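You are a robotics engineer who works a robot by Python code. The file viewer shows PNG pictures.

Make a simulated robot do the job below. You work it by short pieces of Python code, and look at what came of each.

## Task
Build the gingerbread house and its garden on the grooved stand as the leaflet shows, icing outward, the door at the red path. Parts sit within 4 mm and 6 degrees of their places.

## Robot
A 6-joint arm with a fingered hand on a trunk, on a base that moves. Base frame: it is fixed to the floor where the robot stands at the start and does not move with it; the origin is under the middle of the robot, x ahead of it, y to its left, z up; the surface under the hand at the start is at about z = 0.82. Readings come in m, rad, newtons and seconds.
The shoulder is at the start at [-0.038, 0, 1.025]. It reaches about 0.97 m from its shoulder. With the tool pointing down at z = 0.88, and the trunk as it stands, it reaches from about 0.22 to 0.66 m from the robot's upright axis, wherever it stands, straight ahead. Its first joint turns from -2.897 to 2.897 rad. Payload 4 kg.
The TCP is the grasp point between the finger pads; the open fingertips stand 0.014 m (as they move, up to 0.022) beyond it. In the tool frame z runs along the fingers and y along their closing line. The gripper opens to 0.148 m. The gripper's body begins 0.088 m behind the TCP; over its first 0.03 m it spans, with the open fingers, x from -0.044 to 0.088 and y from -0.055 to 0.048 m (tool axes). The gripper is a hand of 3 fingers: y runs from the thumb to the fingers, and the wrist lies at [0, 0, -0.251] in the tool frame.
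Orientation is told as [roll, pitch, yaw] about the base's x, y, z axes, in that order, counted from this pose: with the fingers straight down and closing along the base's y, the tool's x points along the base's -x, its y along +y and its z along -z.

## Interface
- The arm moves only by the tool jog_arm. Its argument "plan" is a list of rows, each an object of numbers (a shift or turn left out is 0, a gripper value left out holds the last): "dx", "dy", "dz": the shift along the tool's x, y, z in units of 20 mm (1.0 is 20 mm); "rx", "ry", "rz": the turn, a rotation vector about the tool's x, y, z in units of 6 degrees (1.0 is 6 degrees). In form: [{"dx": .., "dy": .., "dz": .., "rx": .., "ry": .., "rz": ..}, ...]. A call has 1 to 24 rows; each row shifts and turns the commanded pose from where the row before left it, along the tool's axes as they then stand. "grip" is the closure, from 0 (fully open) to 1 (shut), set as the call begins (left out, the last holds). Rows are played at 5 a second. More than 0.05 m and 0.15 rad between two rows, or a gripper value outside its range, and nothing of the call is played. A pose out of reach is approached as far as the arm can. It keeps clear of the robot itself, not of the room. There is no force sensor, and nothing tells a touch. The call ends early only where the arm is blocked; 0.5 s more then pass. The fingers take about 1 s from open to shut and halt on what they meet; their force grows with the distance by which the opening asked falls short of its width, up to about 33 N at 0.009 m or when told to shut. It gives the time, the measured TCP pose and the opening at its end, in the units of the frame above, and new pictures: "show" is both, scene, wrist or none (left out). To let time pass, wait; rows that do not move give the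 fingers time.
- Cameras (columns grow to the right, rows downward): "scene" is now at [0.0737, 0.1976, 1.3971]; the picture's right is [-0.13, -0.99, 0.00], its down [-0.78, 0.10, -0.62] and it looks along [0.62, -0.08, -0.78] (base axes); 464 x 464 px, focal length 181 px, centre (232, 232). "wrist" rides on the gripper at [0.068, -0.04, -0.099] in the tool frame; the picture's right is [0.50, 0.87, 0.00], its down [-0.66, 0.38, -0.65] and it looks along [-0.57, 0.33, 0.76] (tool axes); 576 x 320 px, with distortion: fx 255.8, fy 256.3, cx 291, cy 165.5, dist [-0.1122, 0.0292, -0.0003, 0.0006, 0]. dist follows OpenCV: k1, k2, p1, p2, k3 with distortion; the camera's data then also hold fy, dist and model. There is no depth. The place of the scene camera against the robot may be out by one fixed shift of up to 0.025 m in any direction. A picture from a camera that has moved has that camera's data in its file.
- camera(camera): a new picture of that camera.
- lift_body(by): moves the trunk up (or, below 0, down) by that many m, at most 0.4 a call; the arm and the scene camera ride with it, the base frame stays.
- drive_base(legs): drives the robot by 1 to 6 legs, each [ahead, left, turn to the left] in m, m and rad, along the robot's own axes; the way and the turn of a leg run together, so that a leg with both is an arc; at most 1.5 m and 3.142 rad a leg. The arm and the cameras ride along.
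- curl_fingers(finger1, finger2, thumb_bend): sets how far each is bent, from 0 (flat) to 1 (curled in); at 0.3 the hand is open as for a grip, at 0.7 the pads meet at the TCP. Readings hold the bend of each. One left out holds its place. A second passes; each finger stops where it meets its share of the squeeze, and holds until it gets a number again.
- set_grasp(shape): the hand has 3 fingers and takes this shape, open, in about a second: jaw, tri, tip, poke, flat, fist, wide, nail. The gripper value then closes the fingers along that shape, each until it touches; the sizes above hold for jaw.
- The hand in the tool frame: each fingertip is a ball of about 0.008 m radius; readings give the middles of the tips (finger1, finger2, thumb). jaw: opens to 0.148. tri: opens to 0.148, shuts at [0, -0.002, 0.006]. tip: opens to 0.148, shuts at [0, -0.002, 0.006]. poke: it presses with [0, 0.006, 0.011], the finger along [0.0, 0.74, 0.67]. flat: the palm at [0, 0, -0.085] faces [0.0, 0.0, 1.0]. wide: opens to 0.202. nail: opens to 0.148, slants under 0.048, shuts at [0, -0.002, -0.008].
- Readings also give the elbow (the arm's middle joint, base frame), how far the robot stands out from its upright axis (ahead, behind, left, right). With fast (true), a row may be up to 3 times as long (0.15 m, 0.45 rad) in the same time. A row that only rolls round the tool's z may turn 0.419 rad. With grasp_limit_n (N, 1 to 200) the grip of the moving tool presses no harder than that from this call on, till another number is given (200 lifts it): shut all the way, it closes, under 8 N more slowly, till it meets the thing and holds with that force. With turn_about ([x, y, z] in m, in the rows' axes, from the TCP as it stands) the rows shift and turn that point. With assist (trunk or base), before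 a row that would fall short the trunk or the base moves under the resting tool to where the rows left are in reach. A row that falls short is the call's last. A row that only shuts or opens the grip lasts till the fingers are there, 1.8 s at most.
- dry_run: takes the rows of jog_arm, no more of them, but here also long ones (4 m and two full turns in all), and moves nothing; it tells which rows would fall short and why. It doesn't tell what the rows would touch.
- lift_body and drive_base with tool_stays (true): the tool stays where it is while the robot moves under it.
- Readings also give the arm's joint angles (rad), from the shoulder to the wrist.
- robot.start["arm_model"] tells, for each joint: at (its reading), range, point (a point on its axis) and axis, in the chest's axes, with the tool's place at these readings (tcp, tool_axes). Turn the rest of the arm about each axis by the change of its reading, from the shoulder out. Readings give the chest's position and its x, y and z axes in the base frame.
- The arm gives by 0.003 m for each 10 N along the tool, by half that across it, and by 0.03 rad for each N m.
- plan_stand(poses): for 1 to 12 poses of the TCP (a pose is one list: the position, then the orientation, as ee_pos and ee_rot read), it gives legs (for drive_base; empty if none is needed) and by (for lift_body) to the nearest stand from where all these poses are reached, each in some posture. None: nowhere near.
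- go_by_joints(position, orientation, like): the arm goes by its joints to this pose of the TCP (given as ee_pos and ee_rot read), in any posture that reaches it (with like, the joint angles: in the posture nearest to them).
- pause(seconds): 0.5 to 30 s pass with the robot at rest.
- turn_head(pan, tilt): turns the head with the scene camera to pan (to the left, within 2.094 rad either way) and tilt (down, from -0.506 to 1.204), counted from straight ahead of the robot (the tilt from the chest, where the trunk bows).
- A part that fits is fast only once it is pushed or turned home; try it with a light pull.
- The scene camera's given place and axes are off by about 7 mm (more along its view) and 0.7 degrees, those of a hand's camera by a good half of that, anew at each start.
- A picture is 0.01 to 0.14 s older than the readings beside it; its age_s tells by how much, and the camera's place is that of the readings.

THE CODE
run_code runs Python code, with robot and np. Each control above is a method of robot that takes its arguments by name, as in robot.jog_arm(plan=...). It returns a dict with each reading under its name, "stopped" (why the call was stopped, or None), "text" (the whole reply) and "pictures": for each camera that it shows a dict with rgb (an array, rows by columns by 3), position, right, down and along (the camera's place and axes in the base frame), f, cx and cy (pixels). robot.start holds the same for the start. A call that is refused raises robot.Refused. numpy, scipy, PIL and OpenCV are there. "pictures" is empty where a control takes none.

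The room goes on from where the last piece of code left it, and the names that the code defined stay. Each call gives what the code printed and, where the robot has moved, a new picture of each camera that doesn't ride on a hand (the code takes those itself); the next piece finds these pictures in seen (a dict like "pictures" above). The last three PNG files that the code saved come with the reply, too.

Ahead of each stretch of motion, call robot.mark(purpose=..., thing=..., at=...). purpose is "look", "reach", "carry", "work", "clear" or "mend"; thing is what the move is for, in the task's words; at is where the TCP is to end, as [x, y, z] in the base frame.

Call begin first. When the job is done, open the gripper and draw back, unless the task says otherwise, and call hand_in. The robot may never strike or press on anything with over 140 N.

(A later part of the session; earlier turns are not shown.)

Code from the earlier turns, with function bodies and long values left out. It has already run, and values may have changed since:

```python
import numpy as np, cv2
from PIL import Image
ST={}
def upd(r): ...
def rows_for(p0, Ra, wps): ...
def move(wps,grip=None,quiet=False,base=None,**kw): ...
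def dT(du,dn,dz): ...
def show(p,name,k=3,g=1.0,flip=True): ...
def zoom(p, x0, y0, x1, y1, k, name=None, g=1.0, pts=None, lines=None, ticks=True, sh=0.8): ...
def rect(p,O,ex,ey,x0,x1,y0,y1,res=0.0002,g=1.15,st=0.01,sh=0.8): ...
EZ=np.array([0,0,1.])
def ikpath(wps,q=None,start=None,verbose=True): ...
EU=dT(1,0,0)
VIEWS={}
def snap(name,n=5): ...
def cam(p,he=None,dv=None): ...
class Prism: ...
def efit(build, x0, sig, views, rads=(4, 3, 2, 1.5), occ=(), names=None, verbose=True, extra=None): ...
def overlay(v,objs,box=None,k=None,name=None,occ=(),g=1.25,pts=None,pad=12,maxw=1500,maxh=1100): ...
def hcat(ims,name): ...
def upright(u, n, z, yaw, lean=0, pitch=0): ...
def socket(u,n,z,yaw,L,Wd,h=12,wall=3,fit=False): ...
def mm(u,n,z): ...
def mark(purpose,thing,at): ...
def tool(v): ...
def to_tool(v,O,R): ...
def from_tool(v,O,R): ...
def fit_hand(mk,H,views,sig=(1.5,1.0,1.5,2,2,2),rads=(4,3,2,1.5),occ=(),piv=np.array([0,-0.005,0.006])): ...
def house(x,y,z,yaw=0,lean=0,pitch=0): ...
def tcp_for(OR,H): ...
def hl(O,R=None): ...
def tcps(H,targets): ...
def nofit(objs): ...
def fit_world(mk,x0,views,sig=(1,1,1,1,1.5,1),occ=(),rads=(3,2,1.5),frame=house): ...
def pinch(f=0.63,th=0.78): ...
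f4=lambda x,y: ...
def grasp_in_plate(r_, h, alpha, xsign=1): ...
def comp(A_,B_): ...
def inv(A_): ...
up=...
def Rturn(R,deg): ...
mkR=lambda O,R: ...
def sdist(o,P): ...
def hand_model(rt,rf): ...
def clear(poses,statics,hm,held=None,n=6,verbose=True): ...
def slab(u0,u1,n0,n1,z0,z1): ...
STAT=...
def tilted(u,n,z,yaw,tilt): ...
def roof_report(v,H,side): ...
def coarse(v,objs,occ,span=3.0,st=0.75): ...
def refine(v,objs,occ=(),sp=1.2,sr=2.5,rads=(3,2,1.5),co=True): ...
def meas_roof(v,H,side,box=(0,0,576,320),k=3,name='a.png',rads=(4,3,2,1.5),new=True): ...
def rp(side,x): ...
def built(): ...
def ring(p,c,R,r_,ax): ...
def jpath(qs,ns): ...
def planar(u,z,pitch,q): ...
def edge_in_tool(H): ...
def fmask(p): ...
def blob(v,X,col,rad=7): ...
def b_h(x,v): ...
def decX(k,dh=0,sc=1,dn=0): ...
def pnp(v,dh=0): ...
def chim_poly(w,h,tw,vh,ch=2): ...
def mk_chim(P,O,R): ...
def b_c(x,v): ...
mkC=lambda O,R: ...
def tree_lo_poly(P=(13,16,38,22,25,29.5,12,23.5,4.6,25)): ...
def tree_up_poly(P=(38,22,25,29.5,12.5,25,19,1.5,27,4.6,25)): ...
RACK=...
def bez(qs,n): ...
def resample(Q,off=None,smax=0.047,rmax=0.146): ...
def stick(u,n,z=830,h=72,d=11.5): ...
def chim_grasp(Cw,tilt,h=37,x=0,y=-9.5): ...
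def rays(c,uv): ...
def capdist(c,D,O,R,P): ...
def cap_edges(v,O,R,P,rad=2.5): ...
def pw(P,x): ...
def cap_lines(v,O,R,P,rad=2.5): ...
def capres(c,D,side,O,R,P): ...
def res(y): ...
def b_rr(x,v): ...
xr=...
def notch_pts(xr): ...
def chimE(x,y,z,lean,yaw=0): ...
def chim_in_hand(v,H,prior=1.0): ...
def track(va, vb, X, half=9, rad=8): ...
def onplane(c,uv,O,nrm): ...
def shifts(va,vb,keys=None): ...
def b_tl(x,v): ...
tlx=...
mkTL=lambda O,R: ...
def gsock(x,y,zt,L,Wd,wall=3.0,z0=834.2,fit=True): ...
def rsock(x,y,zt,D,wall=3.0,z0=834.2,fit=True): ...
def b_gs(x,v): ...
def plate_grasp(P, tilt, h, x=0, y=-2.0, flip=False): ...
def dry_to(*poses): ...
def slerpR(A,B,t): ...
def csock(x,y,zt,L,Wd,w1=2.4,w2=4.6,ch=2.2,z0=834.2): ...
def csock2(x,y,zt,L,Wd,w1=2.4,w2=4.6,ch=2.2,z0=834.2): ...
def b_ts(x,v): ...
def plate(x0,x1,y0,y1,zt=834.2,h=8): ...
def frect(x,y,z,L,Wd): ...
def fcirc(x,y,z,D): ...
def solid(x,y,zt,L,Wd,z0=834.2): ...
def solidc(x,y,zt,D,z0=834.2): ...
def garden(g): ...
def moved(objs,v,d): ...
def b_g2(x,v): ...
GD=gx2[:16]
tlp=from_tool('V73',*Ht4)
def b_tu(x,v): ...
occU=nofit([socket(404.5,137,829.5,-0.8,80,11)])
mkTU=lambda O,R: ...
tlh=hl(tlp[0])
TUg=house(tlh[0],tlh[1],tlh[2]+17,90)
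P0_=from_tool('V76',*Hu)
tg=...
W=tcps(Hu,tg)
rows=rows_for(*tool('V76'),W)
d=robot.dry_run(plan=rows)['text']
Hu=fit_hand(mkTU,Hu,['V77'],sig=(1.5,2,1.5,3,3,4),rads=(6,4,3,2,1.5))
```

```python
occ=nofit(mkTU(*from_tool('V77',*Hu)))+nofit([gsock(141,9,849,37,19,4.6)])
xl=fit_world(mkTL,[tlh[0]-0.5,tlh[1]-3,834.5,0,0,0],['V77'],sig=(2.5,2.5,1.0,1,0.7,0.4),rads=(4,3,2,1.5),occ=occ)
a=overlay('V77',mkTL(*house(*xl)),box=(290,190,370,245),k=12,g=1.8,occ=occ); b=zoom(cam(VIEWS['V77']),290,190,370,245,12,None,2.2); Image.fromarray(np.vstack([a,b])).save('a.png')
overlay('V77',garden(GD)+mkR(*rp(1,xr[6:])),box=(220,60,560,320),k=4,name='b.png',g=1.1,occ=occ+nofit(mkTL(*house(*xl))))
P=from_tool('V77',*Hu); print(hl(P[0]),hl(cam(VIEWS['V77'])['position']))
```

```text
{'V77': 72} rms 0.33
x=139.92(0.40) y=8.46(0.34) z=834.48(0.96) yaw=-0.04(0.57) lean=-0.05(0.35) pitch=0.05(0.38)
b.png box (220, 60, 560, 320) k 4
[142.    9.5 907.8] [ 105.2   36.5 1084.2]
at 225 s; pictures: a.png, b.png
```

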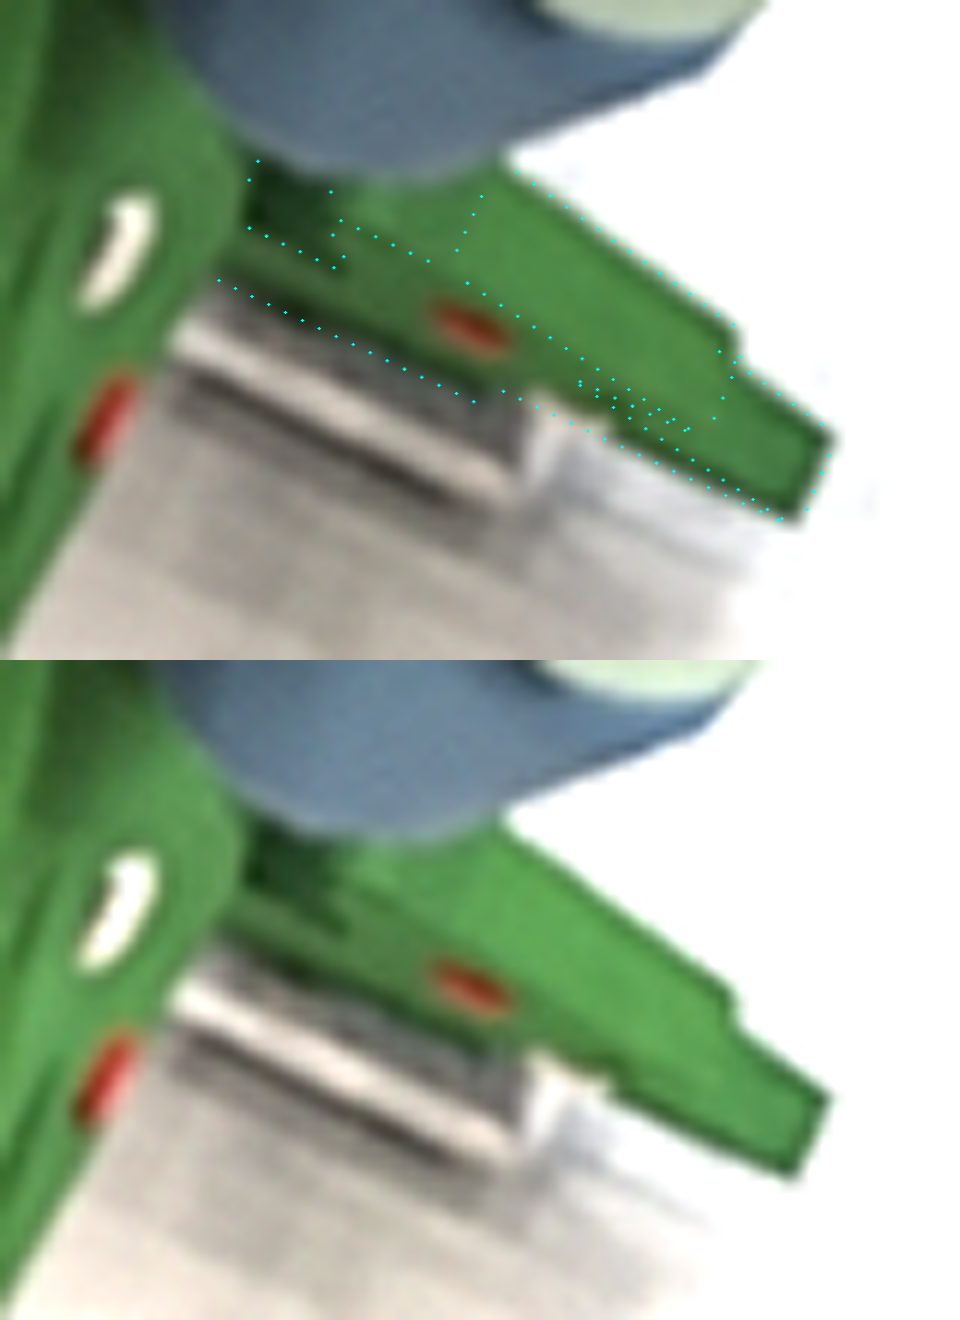

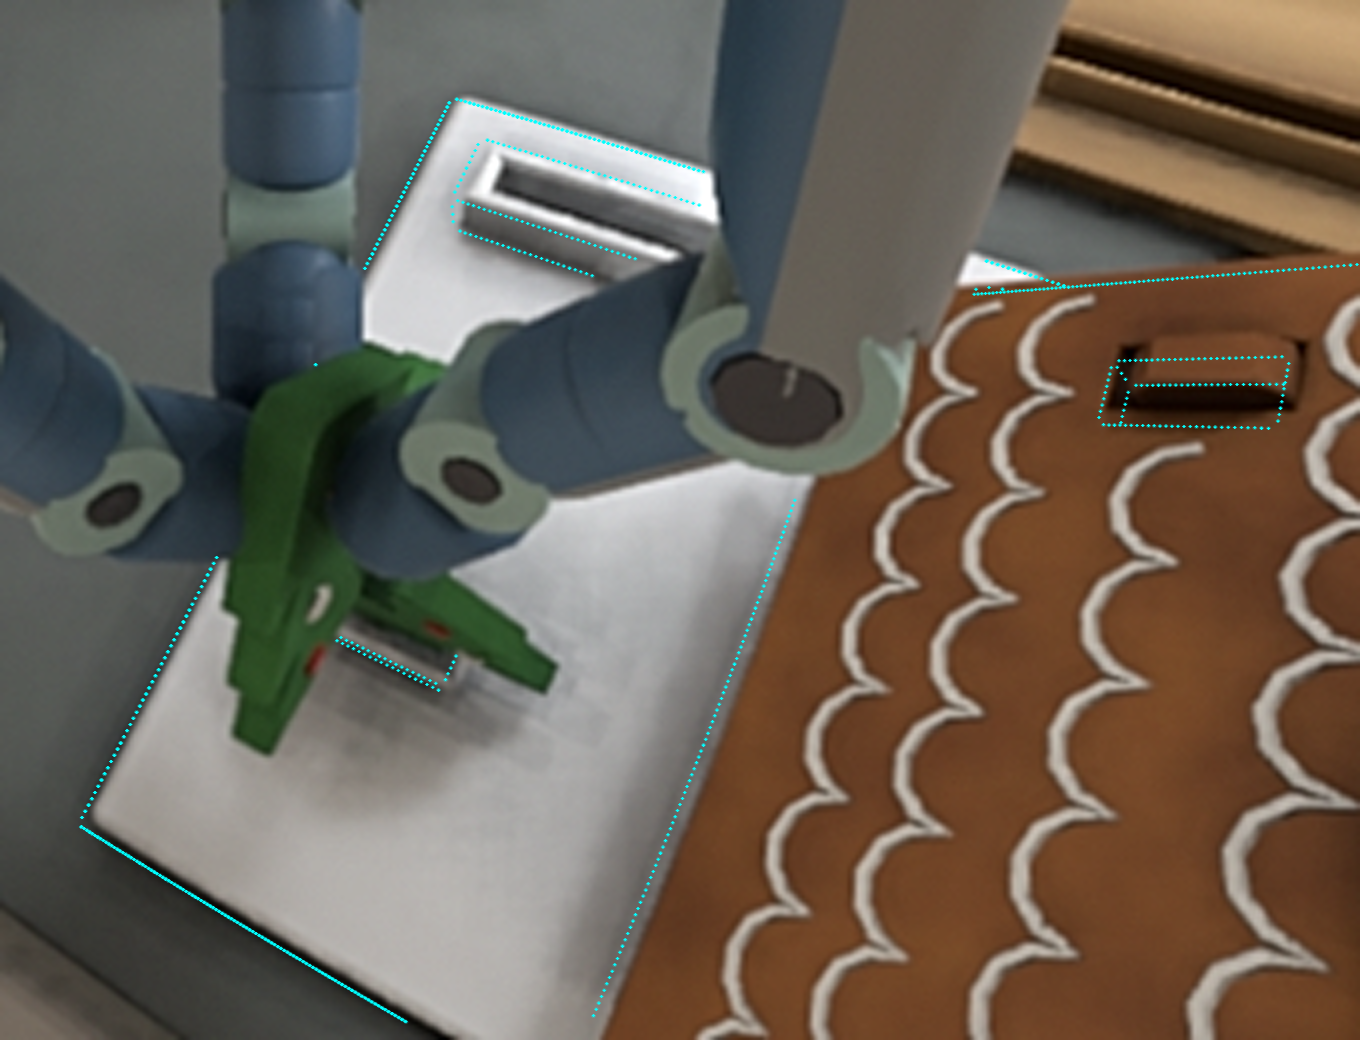

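```python
W=tcps(Hu,[(house(xl[0],xl[1],903.5,90,-1.2,0),0.003,0.04),(house(xl[0],xl[1],885,90,-0.8,0),0.005,0.04)])
d=robot.dry_run(plan=rows_for(*tool('V77'),W))['text']; print(d[:150])
if d.startswith('every'):
    move(W,base=tool('V77')); print(ST['joint angles'])
    snap('V78'); Hu2=fit_hand(mkTU,Hu,['V78'],sig=(1,1,1,2,2,3),rads=(4,3,2,1.5))
    occ=nofit(mkTU(*from_tool('V78',*Hu2)))+nofit([gsock(140,8.5,849,37,19,4.6)])
    xl2=fit_world(mkTL,xl,['V78'],sig=(2,2,1.0,1,0.7,0.4),rads=(4,3,2,1.5),occ=occ)
    print(hl(from_tool('V78',*Hu2)[0]))
    a=overlay('V78',mkTL(*house(*xl2))+mkTU(*from_tool('V78',*Hu2)),box=(265,170,375,260),k=8,g=1.8); b=zoom(cam(VIEWS['V78']),265,170,375,260,8,None,2.2); hcat([a,b],'a.png')
```

```text
every row is in reach
fingertips at the last pose, as now bent (base frame): [[0.882, 0.229, 0.943], [0.879, 0.215, 0.937], [0.862, 0.227, 0.94]]
rows 6 t 226.1 stopped None T [0.5167 0.543  0.9459] err mm [0.6 0.6 0.7] rot [-0.009, 0.398, -1.813] w 0.0061
[-0.255, 1.084, 0.0, 0.592, 0.374, 1.283, 0.099]
{'V78': 140} rms 0.23
x=0.12(0.37) y=-0.01(0.21) z=-0.09(0.53) rx=-0.13(0.15) ry=-0.09(0.33) rz=-0.14(0.48)
 in hand [-19.4  -3.8  57.1] | world u,n,z=[513.1 546.5 886.2] yaw 91.99 lean -1.13 pitch 0.08
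{'V78': 66} rms 0.34
x=141.70(0.37) y=8.39(0.27) z=834.52(0.98) yaw=-0.40(0.52) lean=0.01(0.27) pitch=0.03(0.38)
[141.6   8.8 886.2]
at 226 s; pictures: scene, a.png
```

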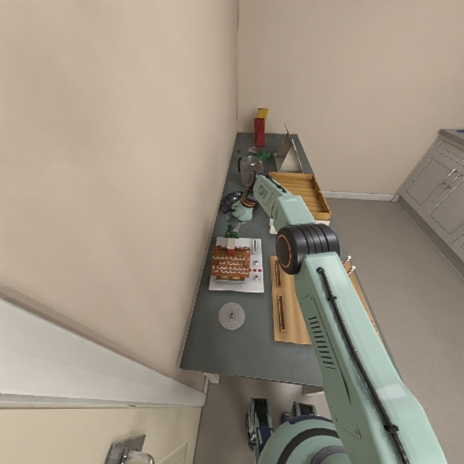

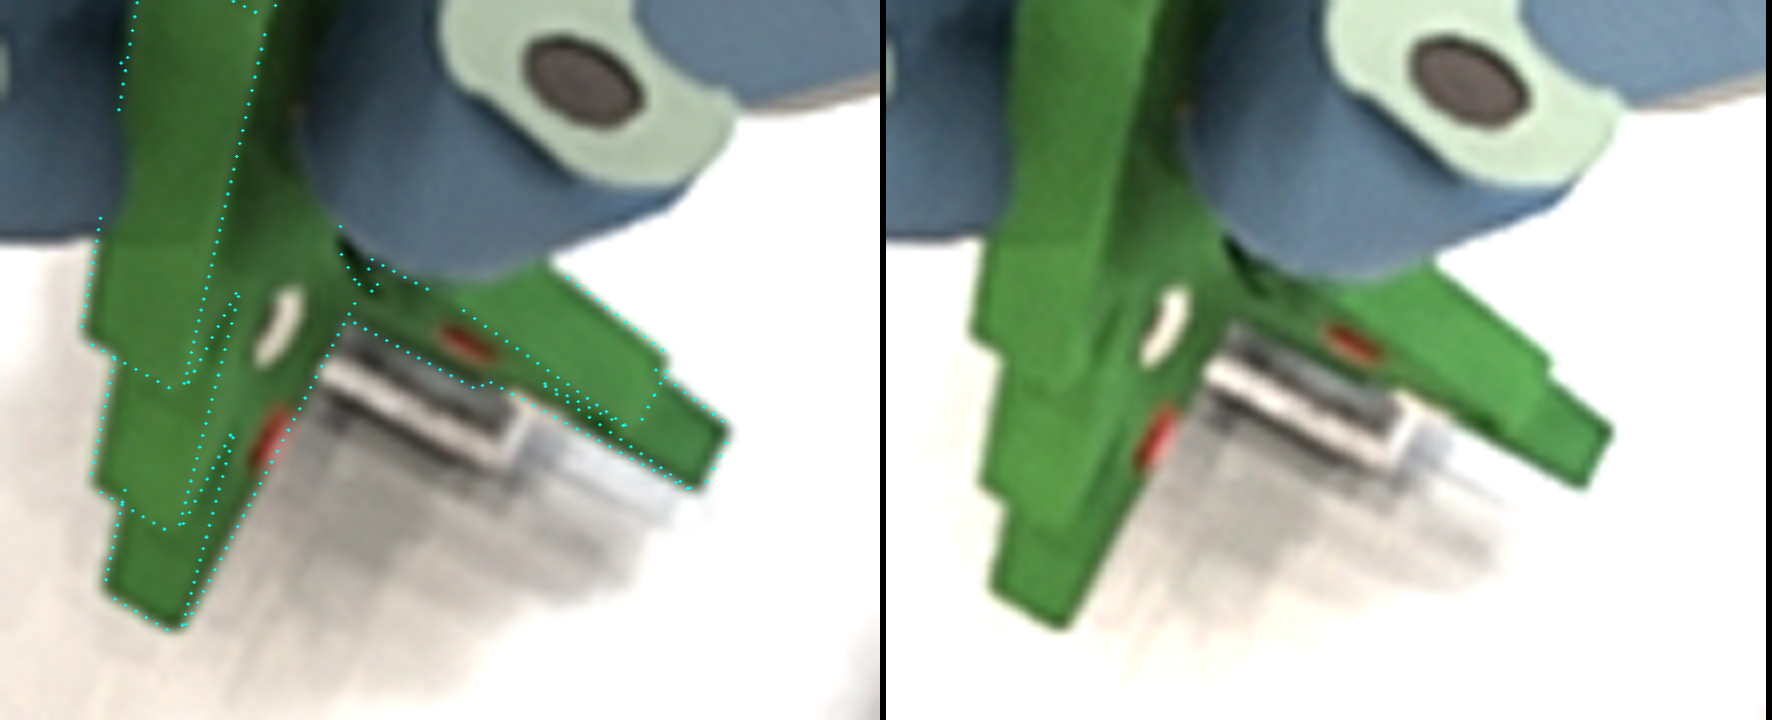

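```python
W=tcps(Hu2,[(house(xl2[0]+0.2,xl2[1],881,90,-0.7,0),0.005,0.04),(house(xl2[0]+0.2,xl2[1],869,90,-0.6,0),0.004,0.04)])
move(W,base=tool('V78')); print(ST['joint angles'])
def tree_meas(v,H,xl):
    H2=fit_hand(mkTU,H,[v],sig=(1,1,1,2,2,3),rads=(4,3,2,1.5),occ=nofit(mkTL(*house(*xl))))
    occ=nofit(mkTU(*from_tool(v,*H2)))+nofit([gsock(141,8.5,849,37,19,4.6)])
    x2=fit_world(mkTL,xl,[v],sig=(2,2,1.0,1,0.7,0.4),rads=(4,3,2,1.5),occ=occ)
    print(hl(from_tool(v,*H2)[0]))
    a=overlay(v,mkTL(*house(*x2))+mkTU(*from_tool(v,*H2)),box=(260,130,380,260),k=7,g=1.8); b=zoom(cam(VIEWS[v]),260,130,380,260,7,None,2.2); hcat([a,b],'a.png'); return H2,x2
snap('V79'); Hu3,xl3=tree_meas('V79',Hu2,xl2)
```

```text
rows 6 t 227.6 stopped None T [0.5181 0.5429 0.928 ] err mm [-0.2  0.8 -1.1] rot [-0.022, 0.396, -1.826] w 0.0061
[-0.253, 1.117, 0.0, 0.576, 0.377, 1.274, 0.103]
{'V79': 140} rms 0.23
x=0.10(0.38) y=-0.08(0.21) z=-0.22(0.52) rx=-0.06(0.15) ry=0.13(0.32) rz=0.02(0.48)
 in hand [-19.1  -3.8  56.9] | world u,n,z=[512.6 546.6 868.2] yaw 91.42 lean -0.65 pitch 0.21
{'V79': 57} rms 0.39
x=140.96(0.31) y=8.97(0.51) z=834.65(0.97) yaw=-0.82(0.78) lean=0.27(0.45) pitch=0.03(0.37)
[141.    8.9 868.2]
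at 228 s; pictures: scene, a.png
```

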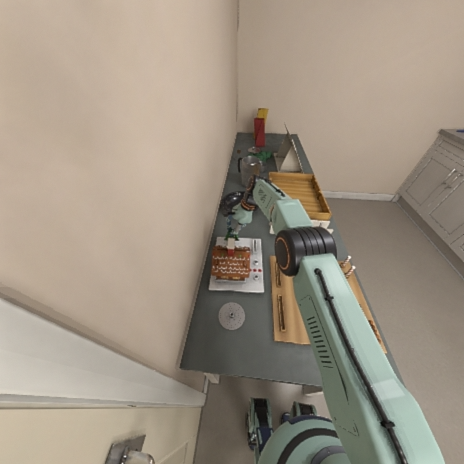

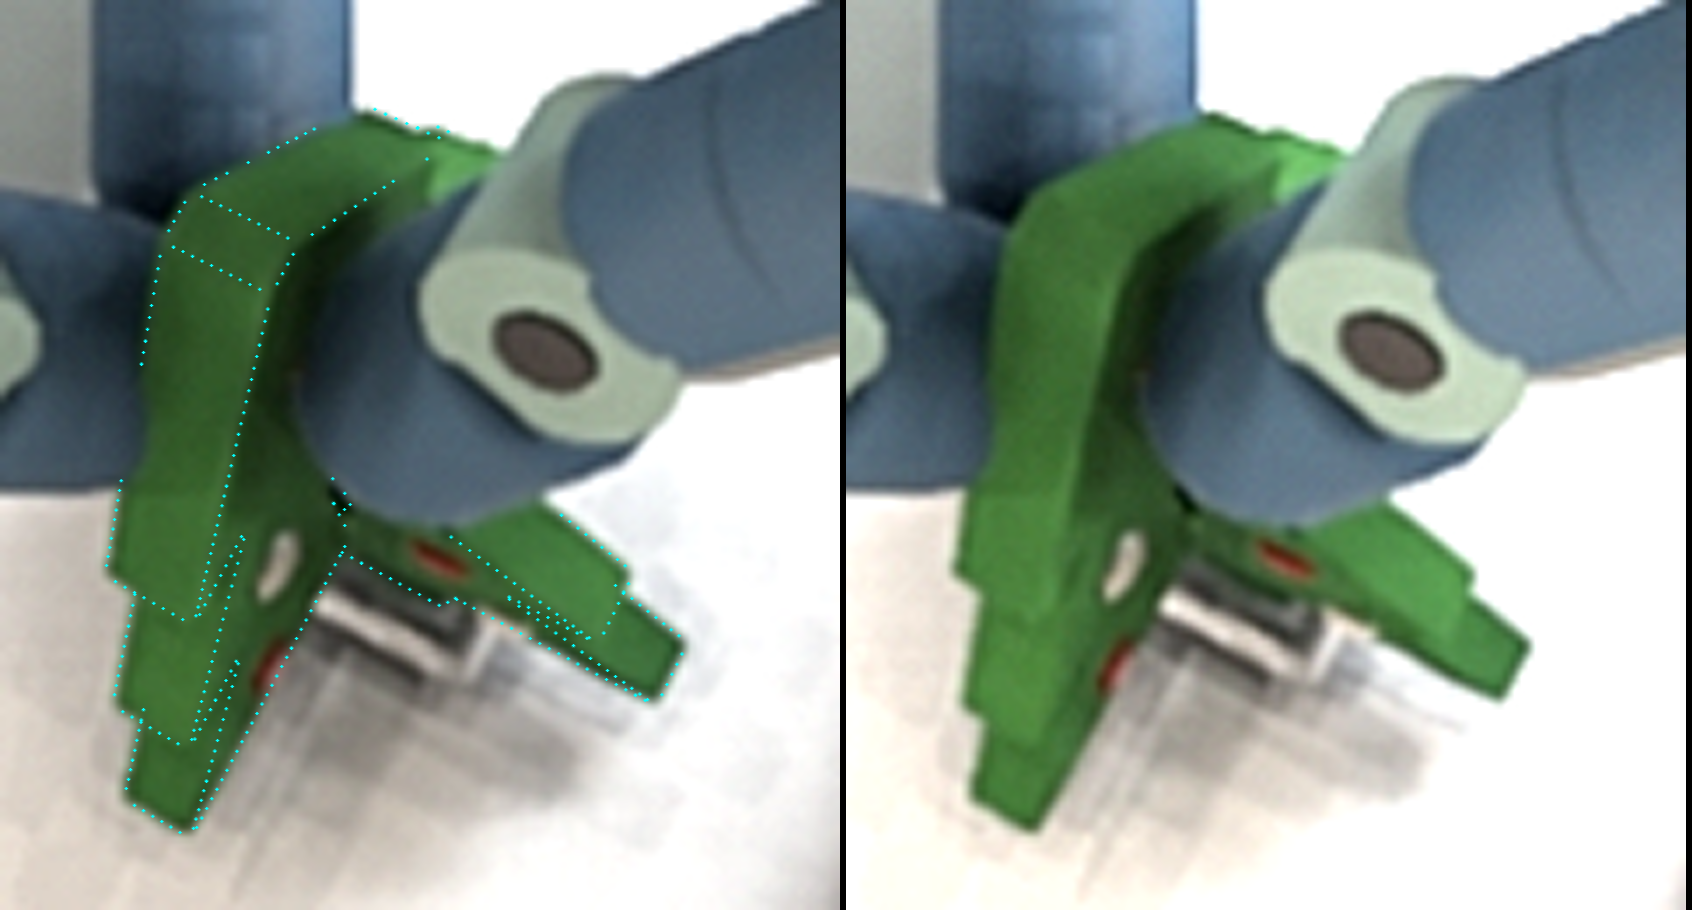

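```python
pT,RT=tool('V79')
move([(pT+[0,0,-0.0122],RT,0.0042)],base=(pT,RT))
mark('clear','tree (upper half)',pT+[0,0,0.05])
r=upd(robot.jog_arm(plan=[{'dx':0}]*3,grip=0.70)); print(r['gripper_width'])
snap('V80')
x=efit(lambda x,v:mkTL(*house(*x[:6]))+mkTU(*house(x[0]+x[6],x[1]+x[7],x[2]+x[8],90+x[9],x[10],x[11])),[xl3[0],xl3[1],834.6,0,0,0,0,0,17,0,0,0],[1.5,1.5,1,1,1,0.7,0.7,0.7,3,3,1.5,1.5],['V80'],rads=(5,3,2,1.5),occ=nofit([gsock(141,8.5,849,37,19,4.6)]),names='x y z yaw lean pitch dx dy dz yaw2 lean2 pitch2'.split())
mkTree=lambda x:mkTL(*house(*x[:6]))+mkTU(*house(x[0]+x[6],x[1]+x[7],x[2]+x[8],90+x[9],x[10],x[11]))
trx=x
a=overlay('V80',mkTree(x),box=(245,130,380,260),k=7,g=1.8); b=zoom(cam(VIEWS['V80']),245,130,380,260,7,None,2.2); hcat([a,b],'a.png')
```

```text
rows 3 t 228.5 stopped None T [0.5168 0.5419 0.917 ] err mm [-1.  -0.3  1.2] rot [-0.022, 0.396, -1.826] w 0.0061
0.0453
{'V80': 285} rms 0.27
x=141.43(0.40) y=9.02(0.20) z=834.33(0.80) yaw=-0.18(0.24) lean=-0.15(0.27) pitch=0.03(0.41) dx=0.24(0.41) dy=-0.08(0.29) dz=17.87(1.10) yaw2=-1.40(0.21) lean2=-0.29(0.19) pitch2=0.03(0.34)
at 230 s; pictures: scene, a.png
```

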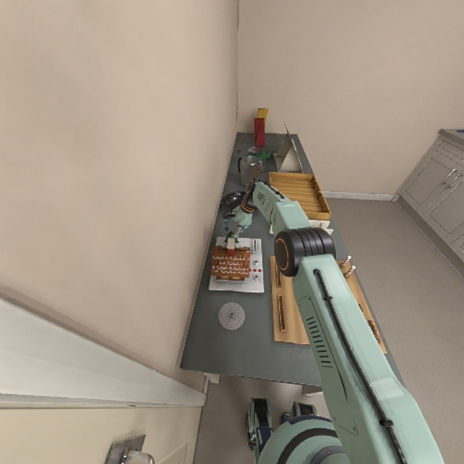

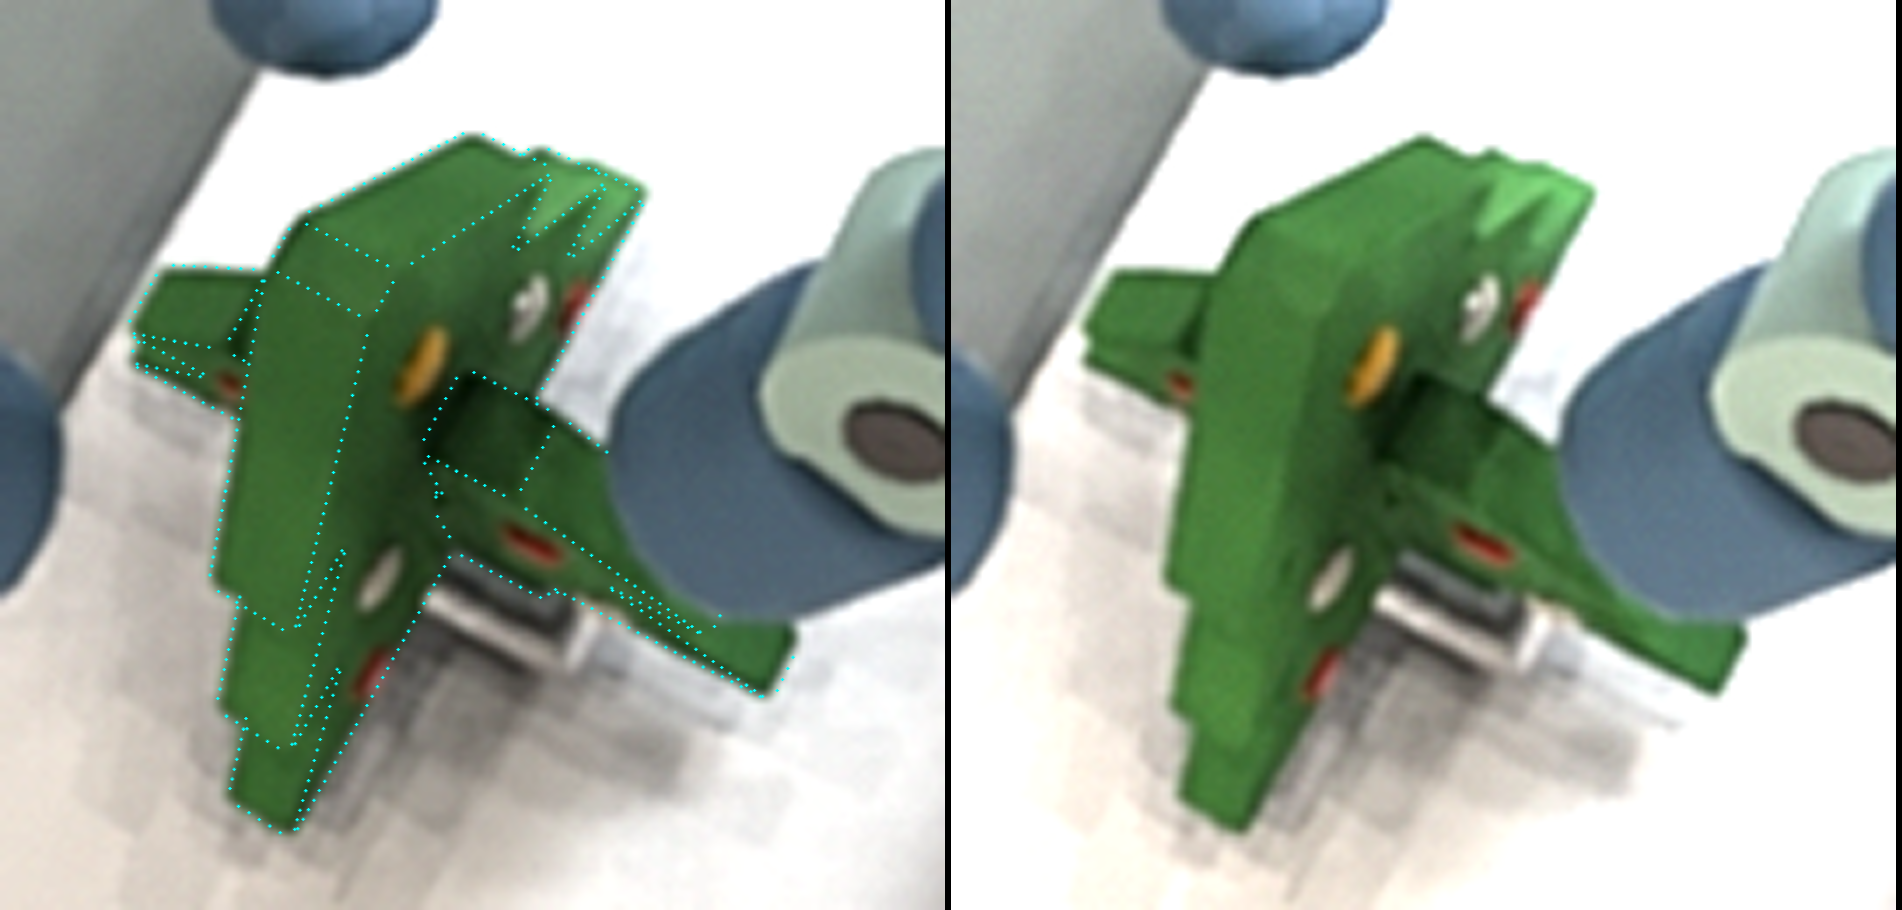

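```python
STAT['tl'],STAT['tu']=mkTree(trx)
ims=[]
for v,n in (('V27',48),('V26',48),('V3',48),('V2',48)):
    ims.append(rect(cam(VIEWS[v]),mm(0,n,0),EU,EZ,0.110,0.205,0.820,0.895,res=0.0002,g=1.8))
hcat(ims,'a.png')
ims=[]
for v,n in (('V67',48),('V68',48),('V55',48),('W5',41)):
    ims.append(rect(cam(VIEWS[v]),mm(0,n,0),EU,EZ,0.110,0.205,0.820,0.895,res=0.0002,g=1.8))
hcat(ims,'b.png')
```

```text
at 230 s; pictures: a.png, b.png
```

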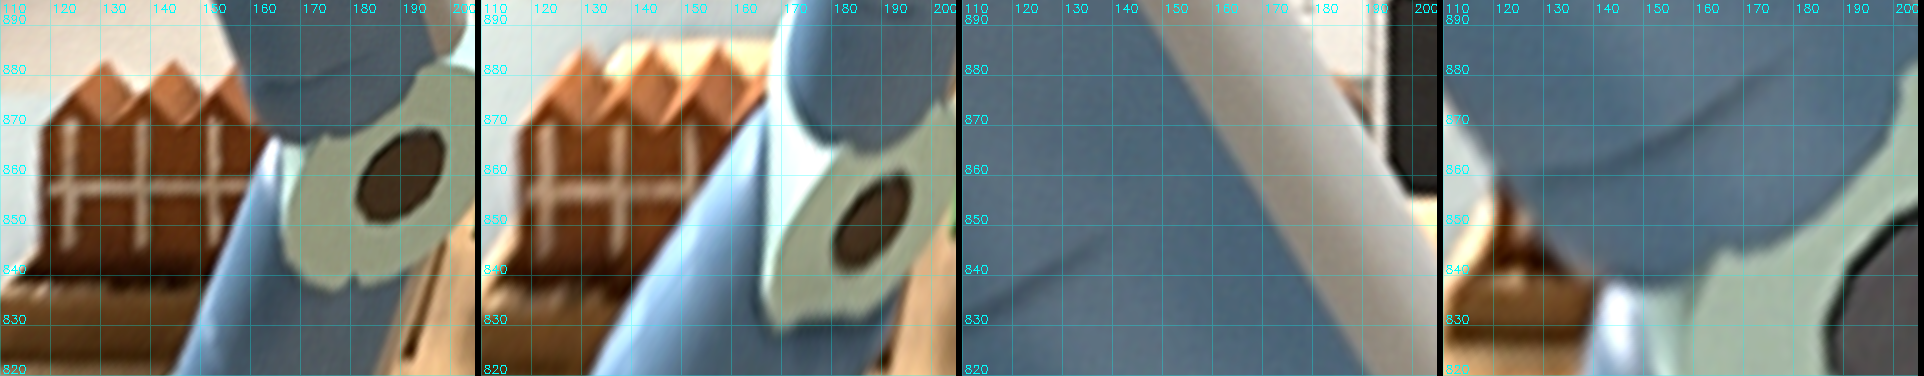

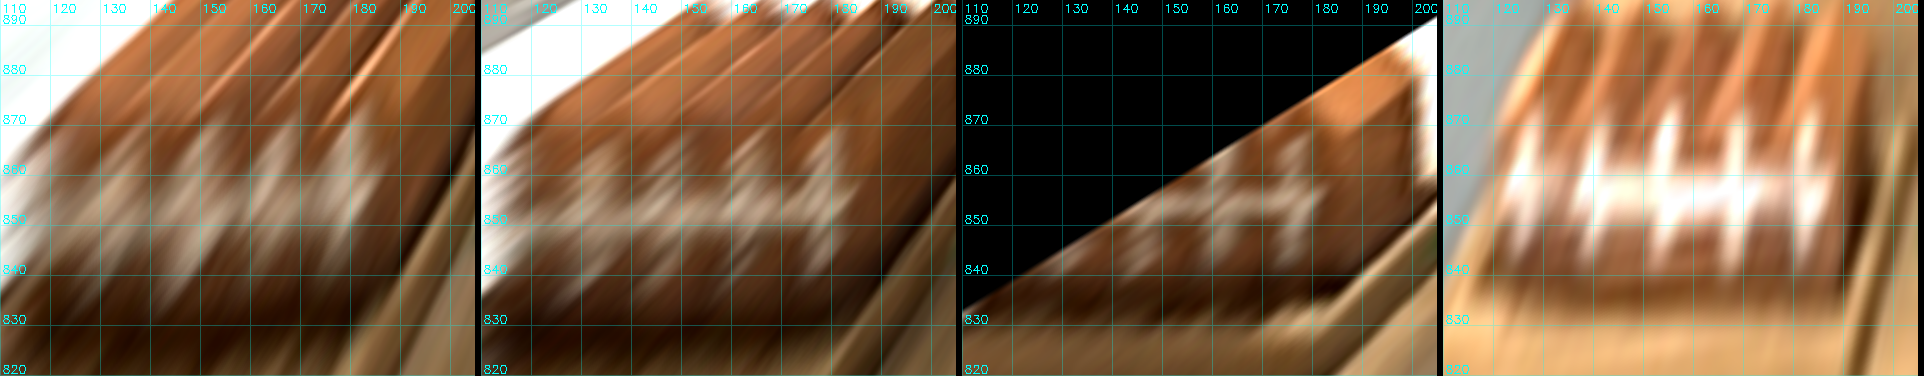

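```python
def fence_poly(L,hv,hp):
    pts=[[L/2,0]]+[[L/2-i*L/10,hv if i%2==0 else hp] for i in range(11)]+[[-L/2,0]]
    return np.array(pts)/1000
FV=['V27','V26','V67','V68','V55']
def b_fe(x,v):
    i=FV.index(v); d=x[8+3*i:11+3*i]
    return [Prism(fence_poly(*x[4:7]),x[7]/1000,*upright(x[0]+d[0],x[1]+d[1],x[2]+d[2],x[3]))]
occF=nofit([socket(153.5,44.5,829.5,-0.8,76,11)])+nofit(mkTL(*upright(*tlx[:4])))
fex=efit(b_fe,[153.5,44.5,830,-0.8,71.5,40,48,7.3]+[0]*15,[2,2,0.4,1.5,2,1.5,1.5,0.4]+[0.8]*15,FV,rads=(4,3,2,1.5),occ=occF,names='u n z yaw L hv hp t'.split()+['d']*15)
hcat([overlay(v,b_fe(fex,v),k=7,occ=occF,g=1.5) for v in ['V27','V67','V68']],'b.png')
FEP=list(fex[4:7]); mkF=lambda O,R:[Prism(fence_poly(*FEP),0.0073,O,R)]
Fw=upright(*fex[:4]); RACK['fe']=mkF(*Fw)[0]; occF=occF[:1]
Fg=house(130,-105.7,834.2)
G_=plate_grasp(Fw,4,31,y=-1.5); H_=comp(inv(G_),Fw); Gp=tcp_for(Fg,H_)
clear([Gp],STAT,hand_model(28,28)); print(dry_to(up(Gp,0.06),Gp))
pre=up(G_,0.042); p0,R0_=tool('V80')
W=[(p0+dT(0,-0.004,0.018),R0_,0.018),(p0+dT(0,-0.016,0.045),R0_,0.03),(mm(480,420,985),slerpR(R0_,pre[1],0.2),0.045),(mm(200,95,940),slerpR(R0_,pre[1],0.93),0.049),(mm(160,50,922),pre[1],0.035),(*pre,0.02)]
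clear([(p0,R0_)]+[w[:2] for w in W],{**STAT,**RACK},hand_model(30,30),n=8); ikpath(W)
rows=rows_for(p0,R0_,W); d=robot.dry_run(plan=rows)['text']; print(len(rows),d[:60])
```

```text
{'V27': 39, 'V26': 52, 'V67': 90, 'V68': 106, 'V55': 26} rms 0.40
u=153.57(0.69) n=45.15(0.51) z=829.91(0.38) yaw=-0.43(0.22) L=69.82(0.58) hv=39.40(0.78) hp=47.34(0.73) t=7.64(0.16) d=-0.07(0.56) d=-0.20(0.61) d=0.23(0.56) d=-0.37(0.56) d=0.08(0.55) d=0.05(0.65) d=0.09(0.58) d=-0.37(0.45) d=0.12(0.65) d=0.59(0.63) d=-0.09(0.44) d=-0.68(0.58) d=-0.23(0.70) d=0.70(0.49) d=-0.09(0.66)
0 {'hand': (np.float64(6.5), 'f2', 'stand')}
every row is in reach

0 {'hand': (np.float64(7.8), 'thumb', 'tl')}
1 {'hand': (np.float64(12.9), 'thumb', 'tu')}
2 {'hand': (np.float64(30.2), 'thumb', 'tu')}
3 {'hand': (np.float64(53.6), 'f2', 'fe')}
4 {'hand': (np.float64(29.9), 'f2', 'fe')}
5 {'hand': (np.float64(19.1), 'f2', 'fe')}
[0.518 0.538 0.934] q [-0.25  1.1   0.6   0.38  1.28  0.09] err 0.0000 margin 0.56
[0.518 0.526 0.961] q [-0.23  1.06  0.61  0.38  1.31  0.09] err 0.0000 margin 0.57
[0.48  0.42  0.985] q [-0.1   0.73  1.16  0.37  1.07  0.22] err 0.0000 margin 0.85
[0.2   0.095 0.94 ] q [0.51 0.25 2.21 0.26 0.52 0.74] err 0.0000 margin 0.36
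[0.16  0.05  0.922] q [0.64 0.28 2.25 0.27 0.46 0.7 ] err 0.0000 margin 0.32
[0.153 0.044 0.909] q [0.67 0.31 2.26 0.31 0.43 0.64] err 0.0000 margin 0.31
19 every row is in reach
fingertips at the last pose, as now be
at 230 s; pictures: scene, b.png
```

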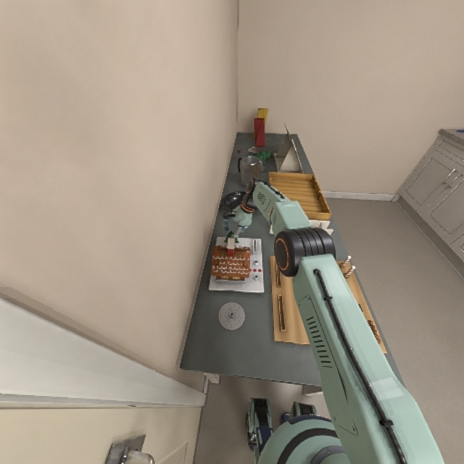

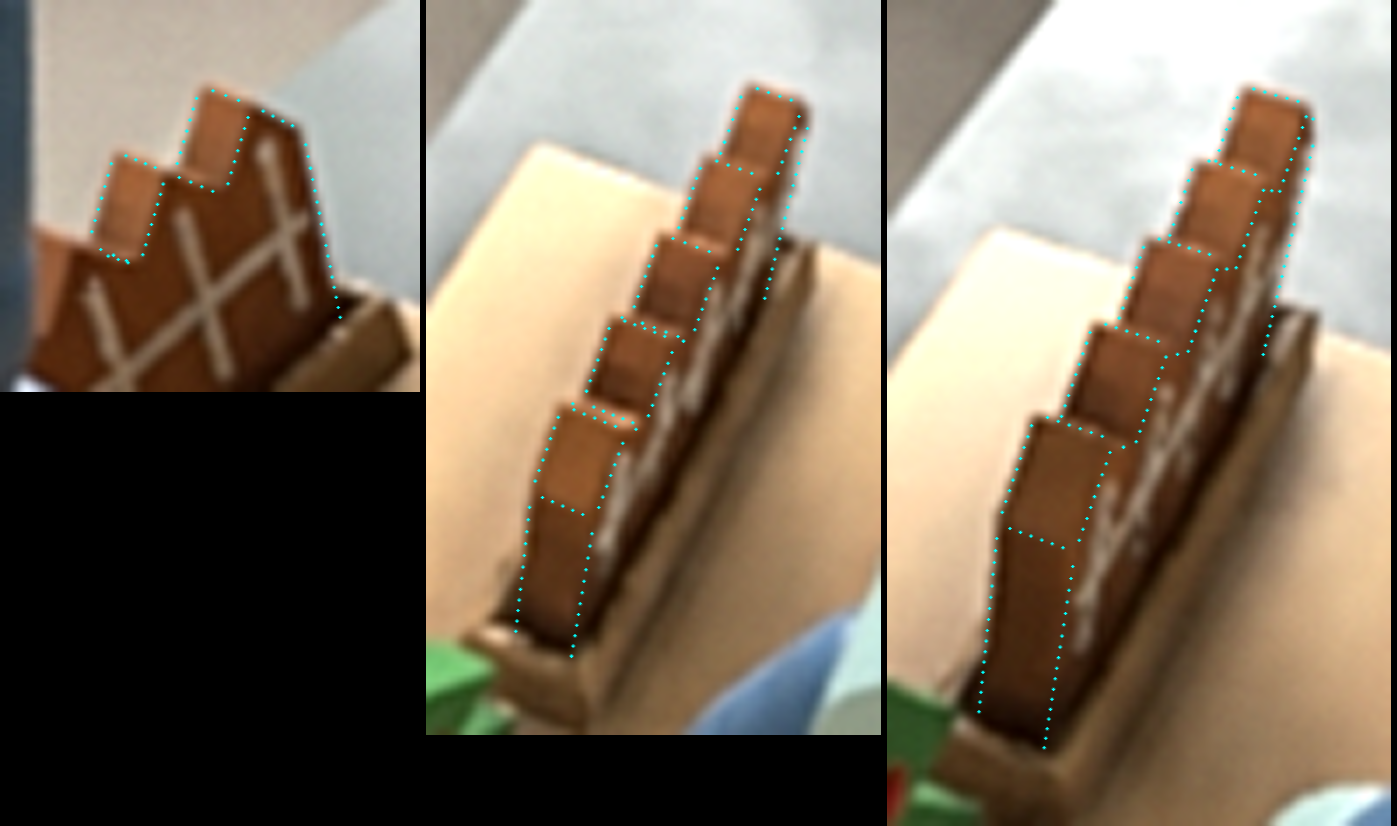

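```python
mark('reach','fence',G_[0]); move(W,base=(p0,R0_)); print(ST['joint angles'])
snap('V81')
x=fit_world(mkF,list(fex[:4])+[0,0],['V81'],sig=(1.5,1.5,1,1,1,0.5),frame=upright,rads=(5,3,2),occ=occF)
overlay('V81',mkF(*upright(*x)),box=(130,60,470,320),k=5,name='a.png',occ=occF);
```

```text
rows 19 t 234.3 stopped None T [0.1495 0.0456 0.909 ] err mm [-2.9  2.9  0.1] rot [0.0, 0.071, 2.836] w 0.0453
[0.665, 0.307, 0.0, 2.271, 0.311, 0.419, 0.642]
{'V81': 129} rms 0.42
x=153.70(0.44) y=45.17(0.51) z=830.05(0.60) yaw=-0.63(0.24) lean=-0.31(0.64) pitch=0.13(0.40)
a.png box (130, 60, 470, 320) k 5
at 234 s; pictures: scene, a.png
```

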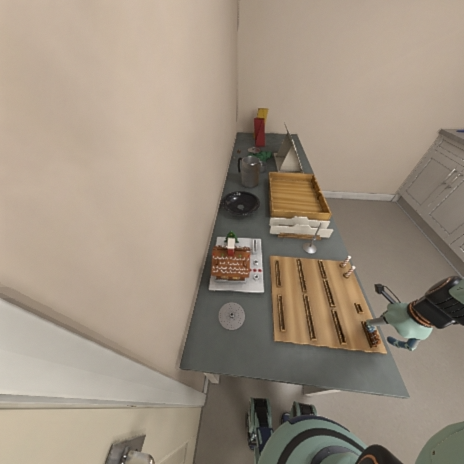

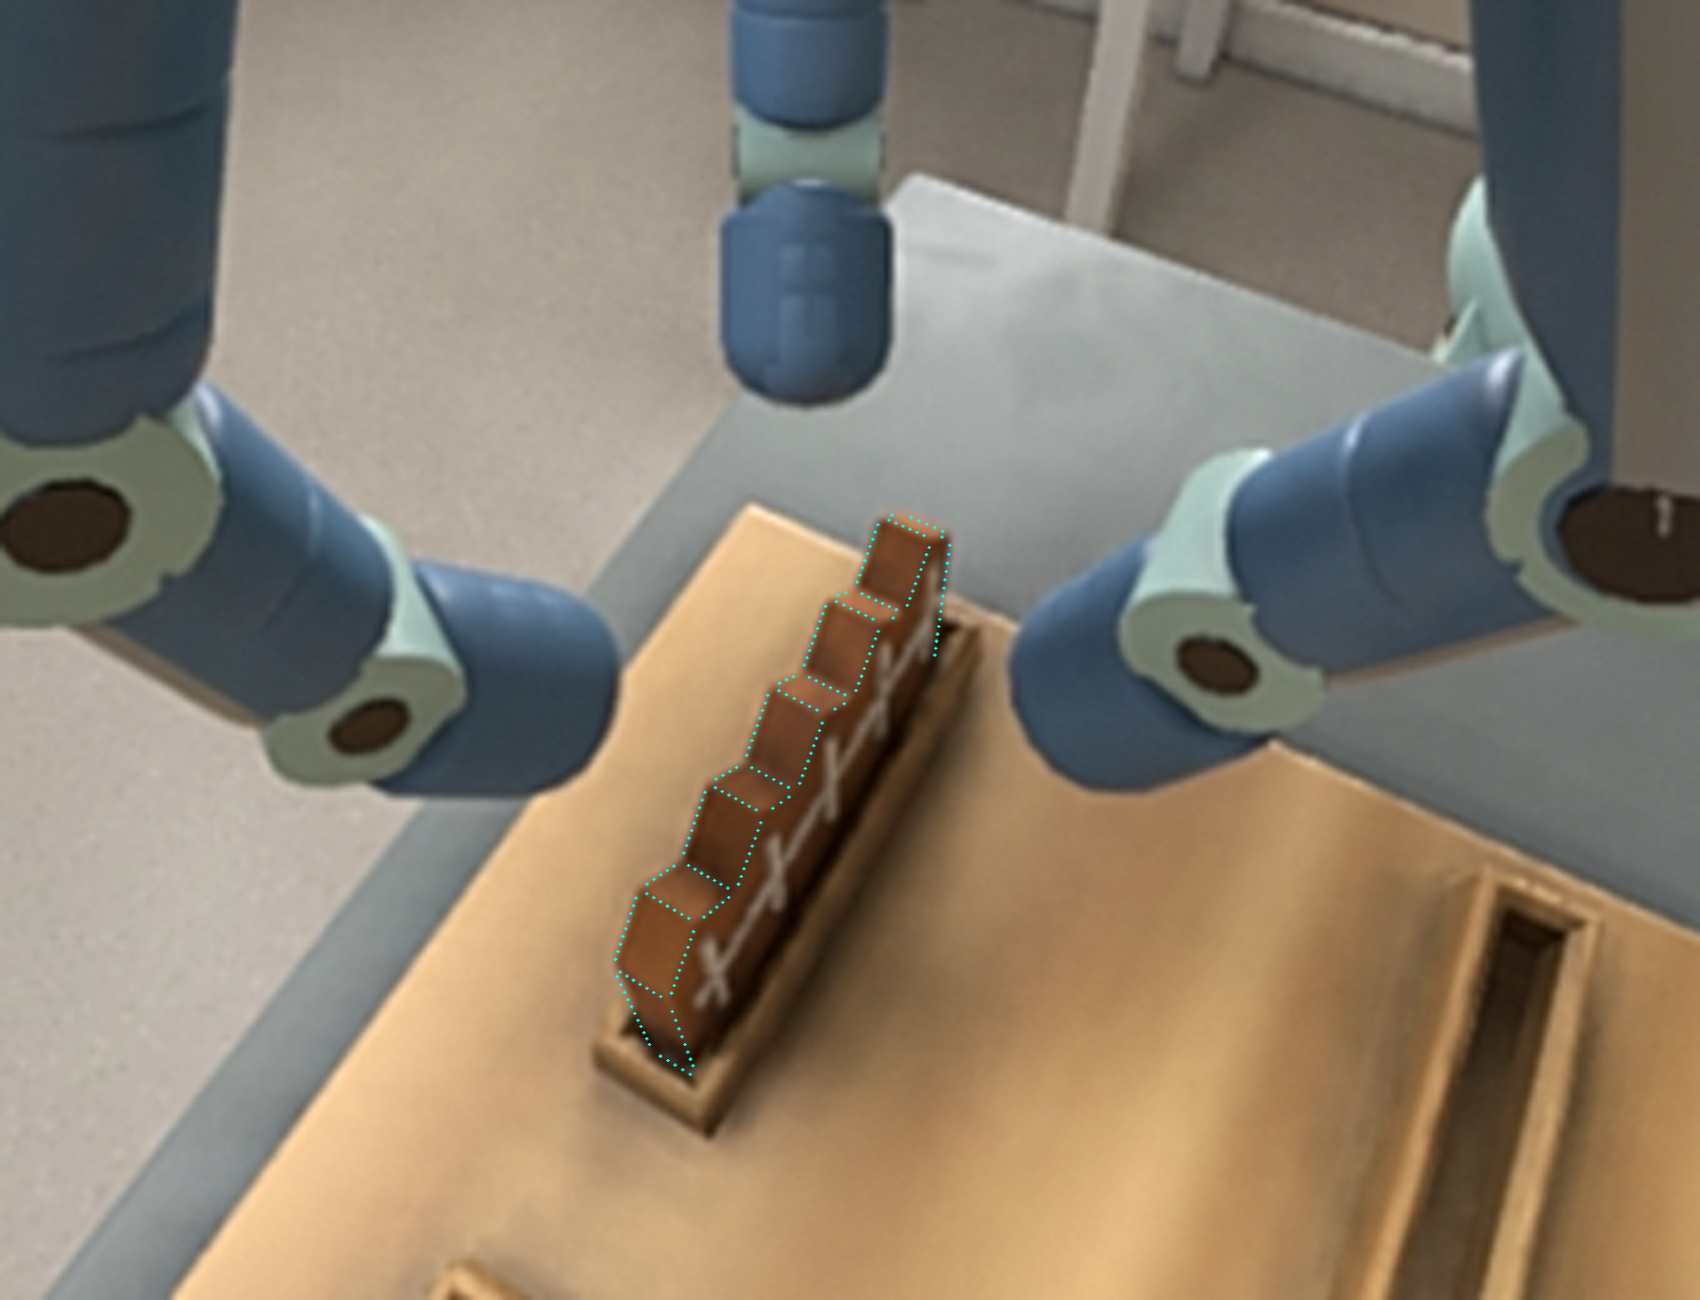

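```python
Fw=upright(*x[:4]); G_=plate_grasp(Fw,4,32,y=-1.0)
move([(G_[0]+[0,0,0.012],G_[1],0.018),(*G_,0.012)],base=tool('V81'))
snap('V82')
x=fit_world(mkF,x,['V82'],sig=(1.5,1.5,1.5,1,1,0.5),frame=upright,rads=(5,3,2),occ=occF)
Hf=to_tool('V82',*upright(*x)); print(Hf[0]*1000,comp(inv(G_),Fw)[0]*1000)
overlay('V82',mkF(*upright(*x)),box=(190,100,400,300),k=5,name='a.png',occ=occF);
```

```text
rows 3 t 235.3 stopped None T [0.1541 0.0446 0.8703] err mm [0.9 0.2 2.3] rot [0.0, 0.071, 2.837] w 0.0453
{'V82': 169} rms 0.42
x=154.43(0.44) y=45.22(0.43) z=831.29(0.45) yaw=-0.84(0.24) lean=0.15(0.53) pitch=0.13(0.36)
[-3.21032665 -1.37732676 39.04543865] [-2.23220716 -1.         37.92204961]
a.png box (190, 100, 400, 300) k 5
at 235 s; pictures: scene, a.png
```

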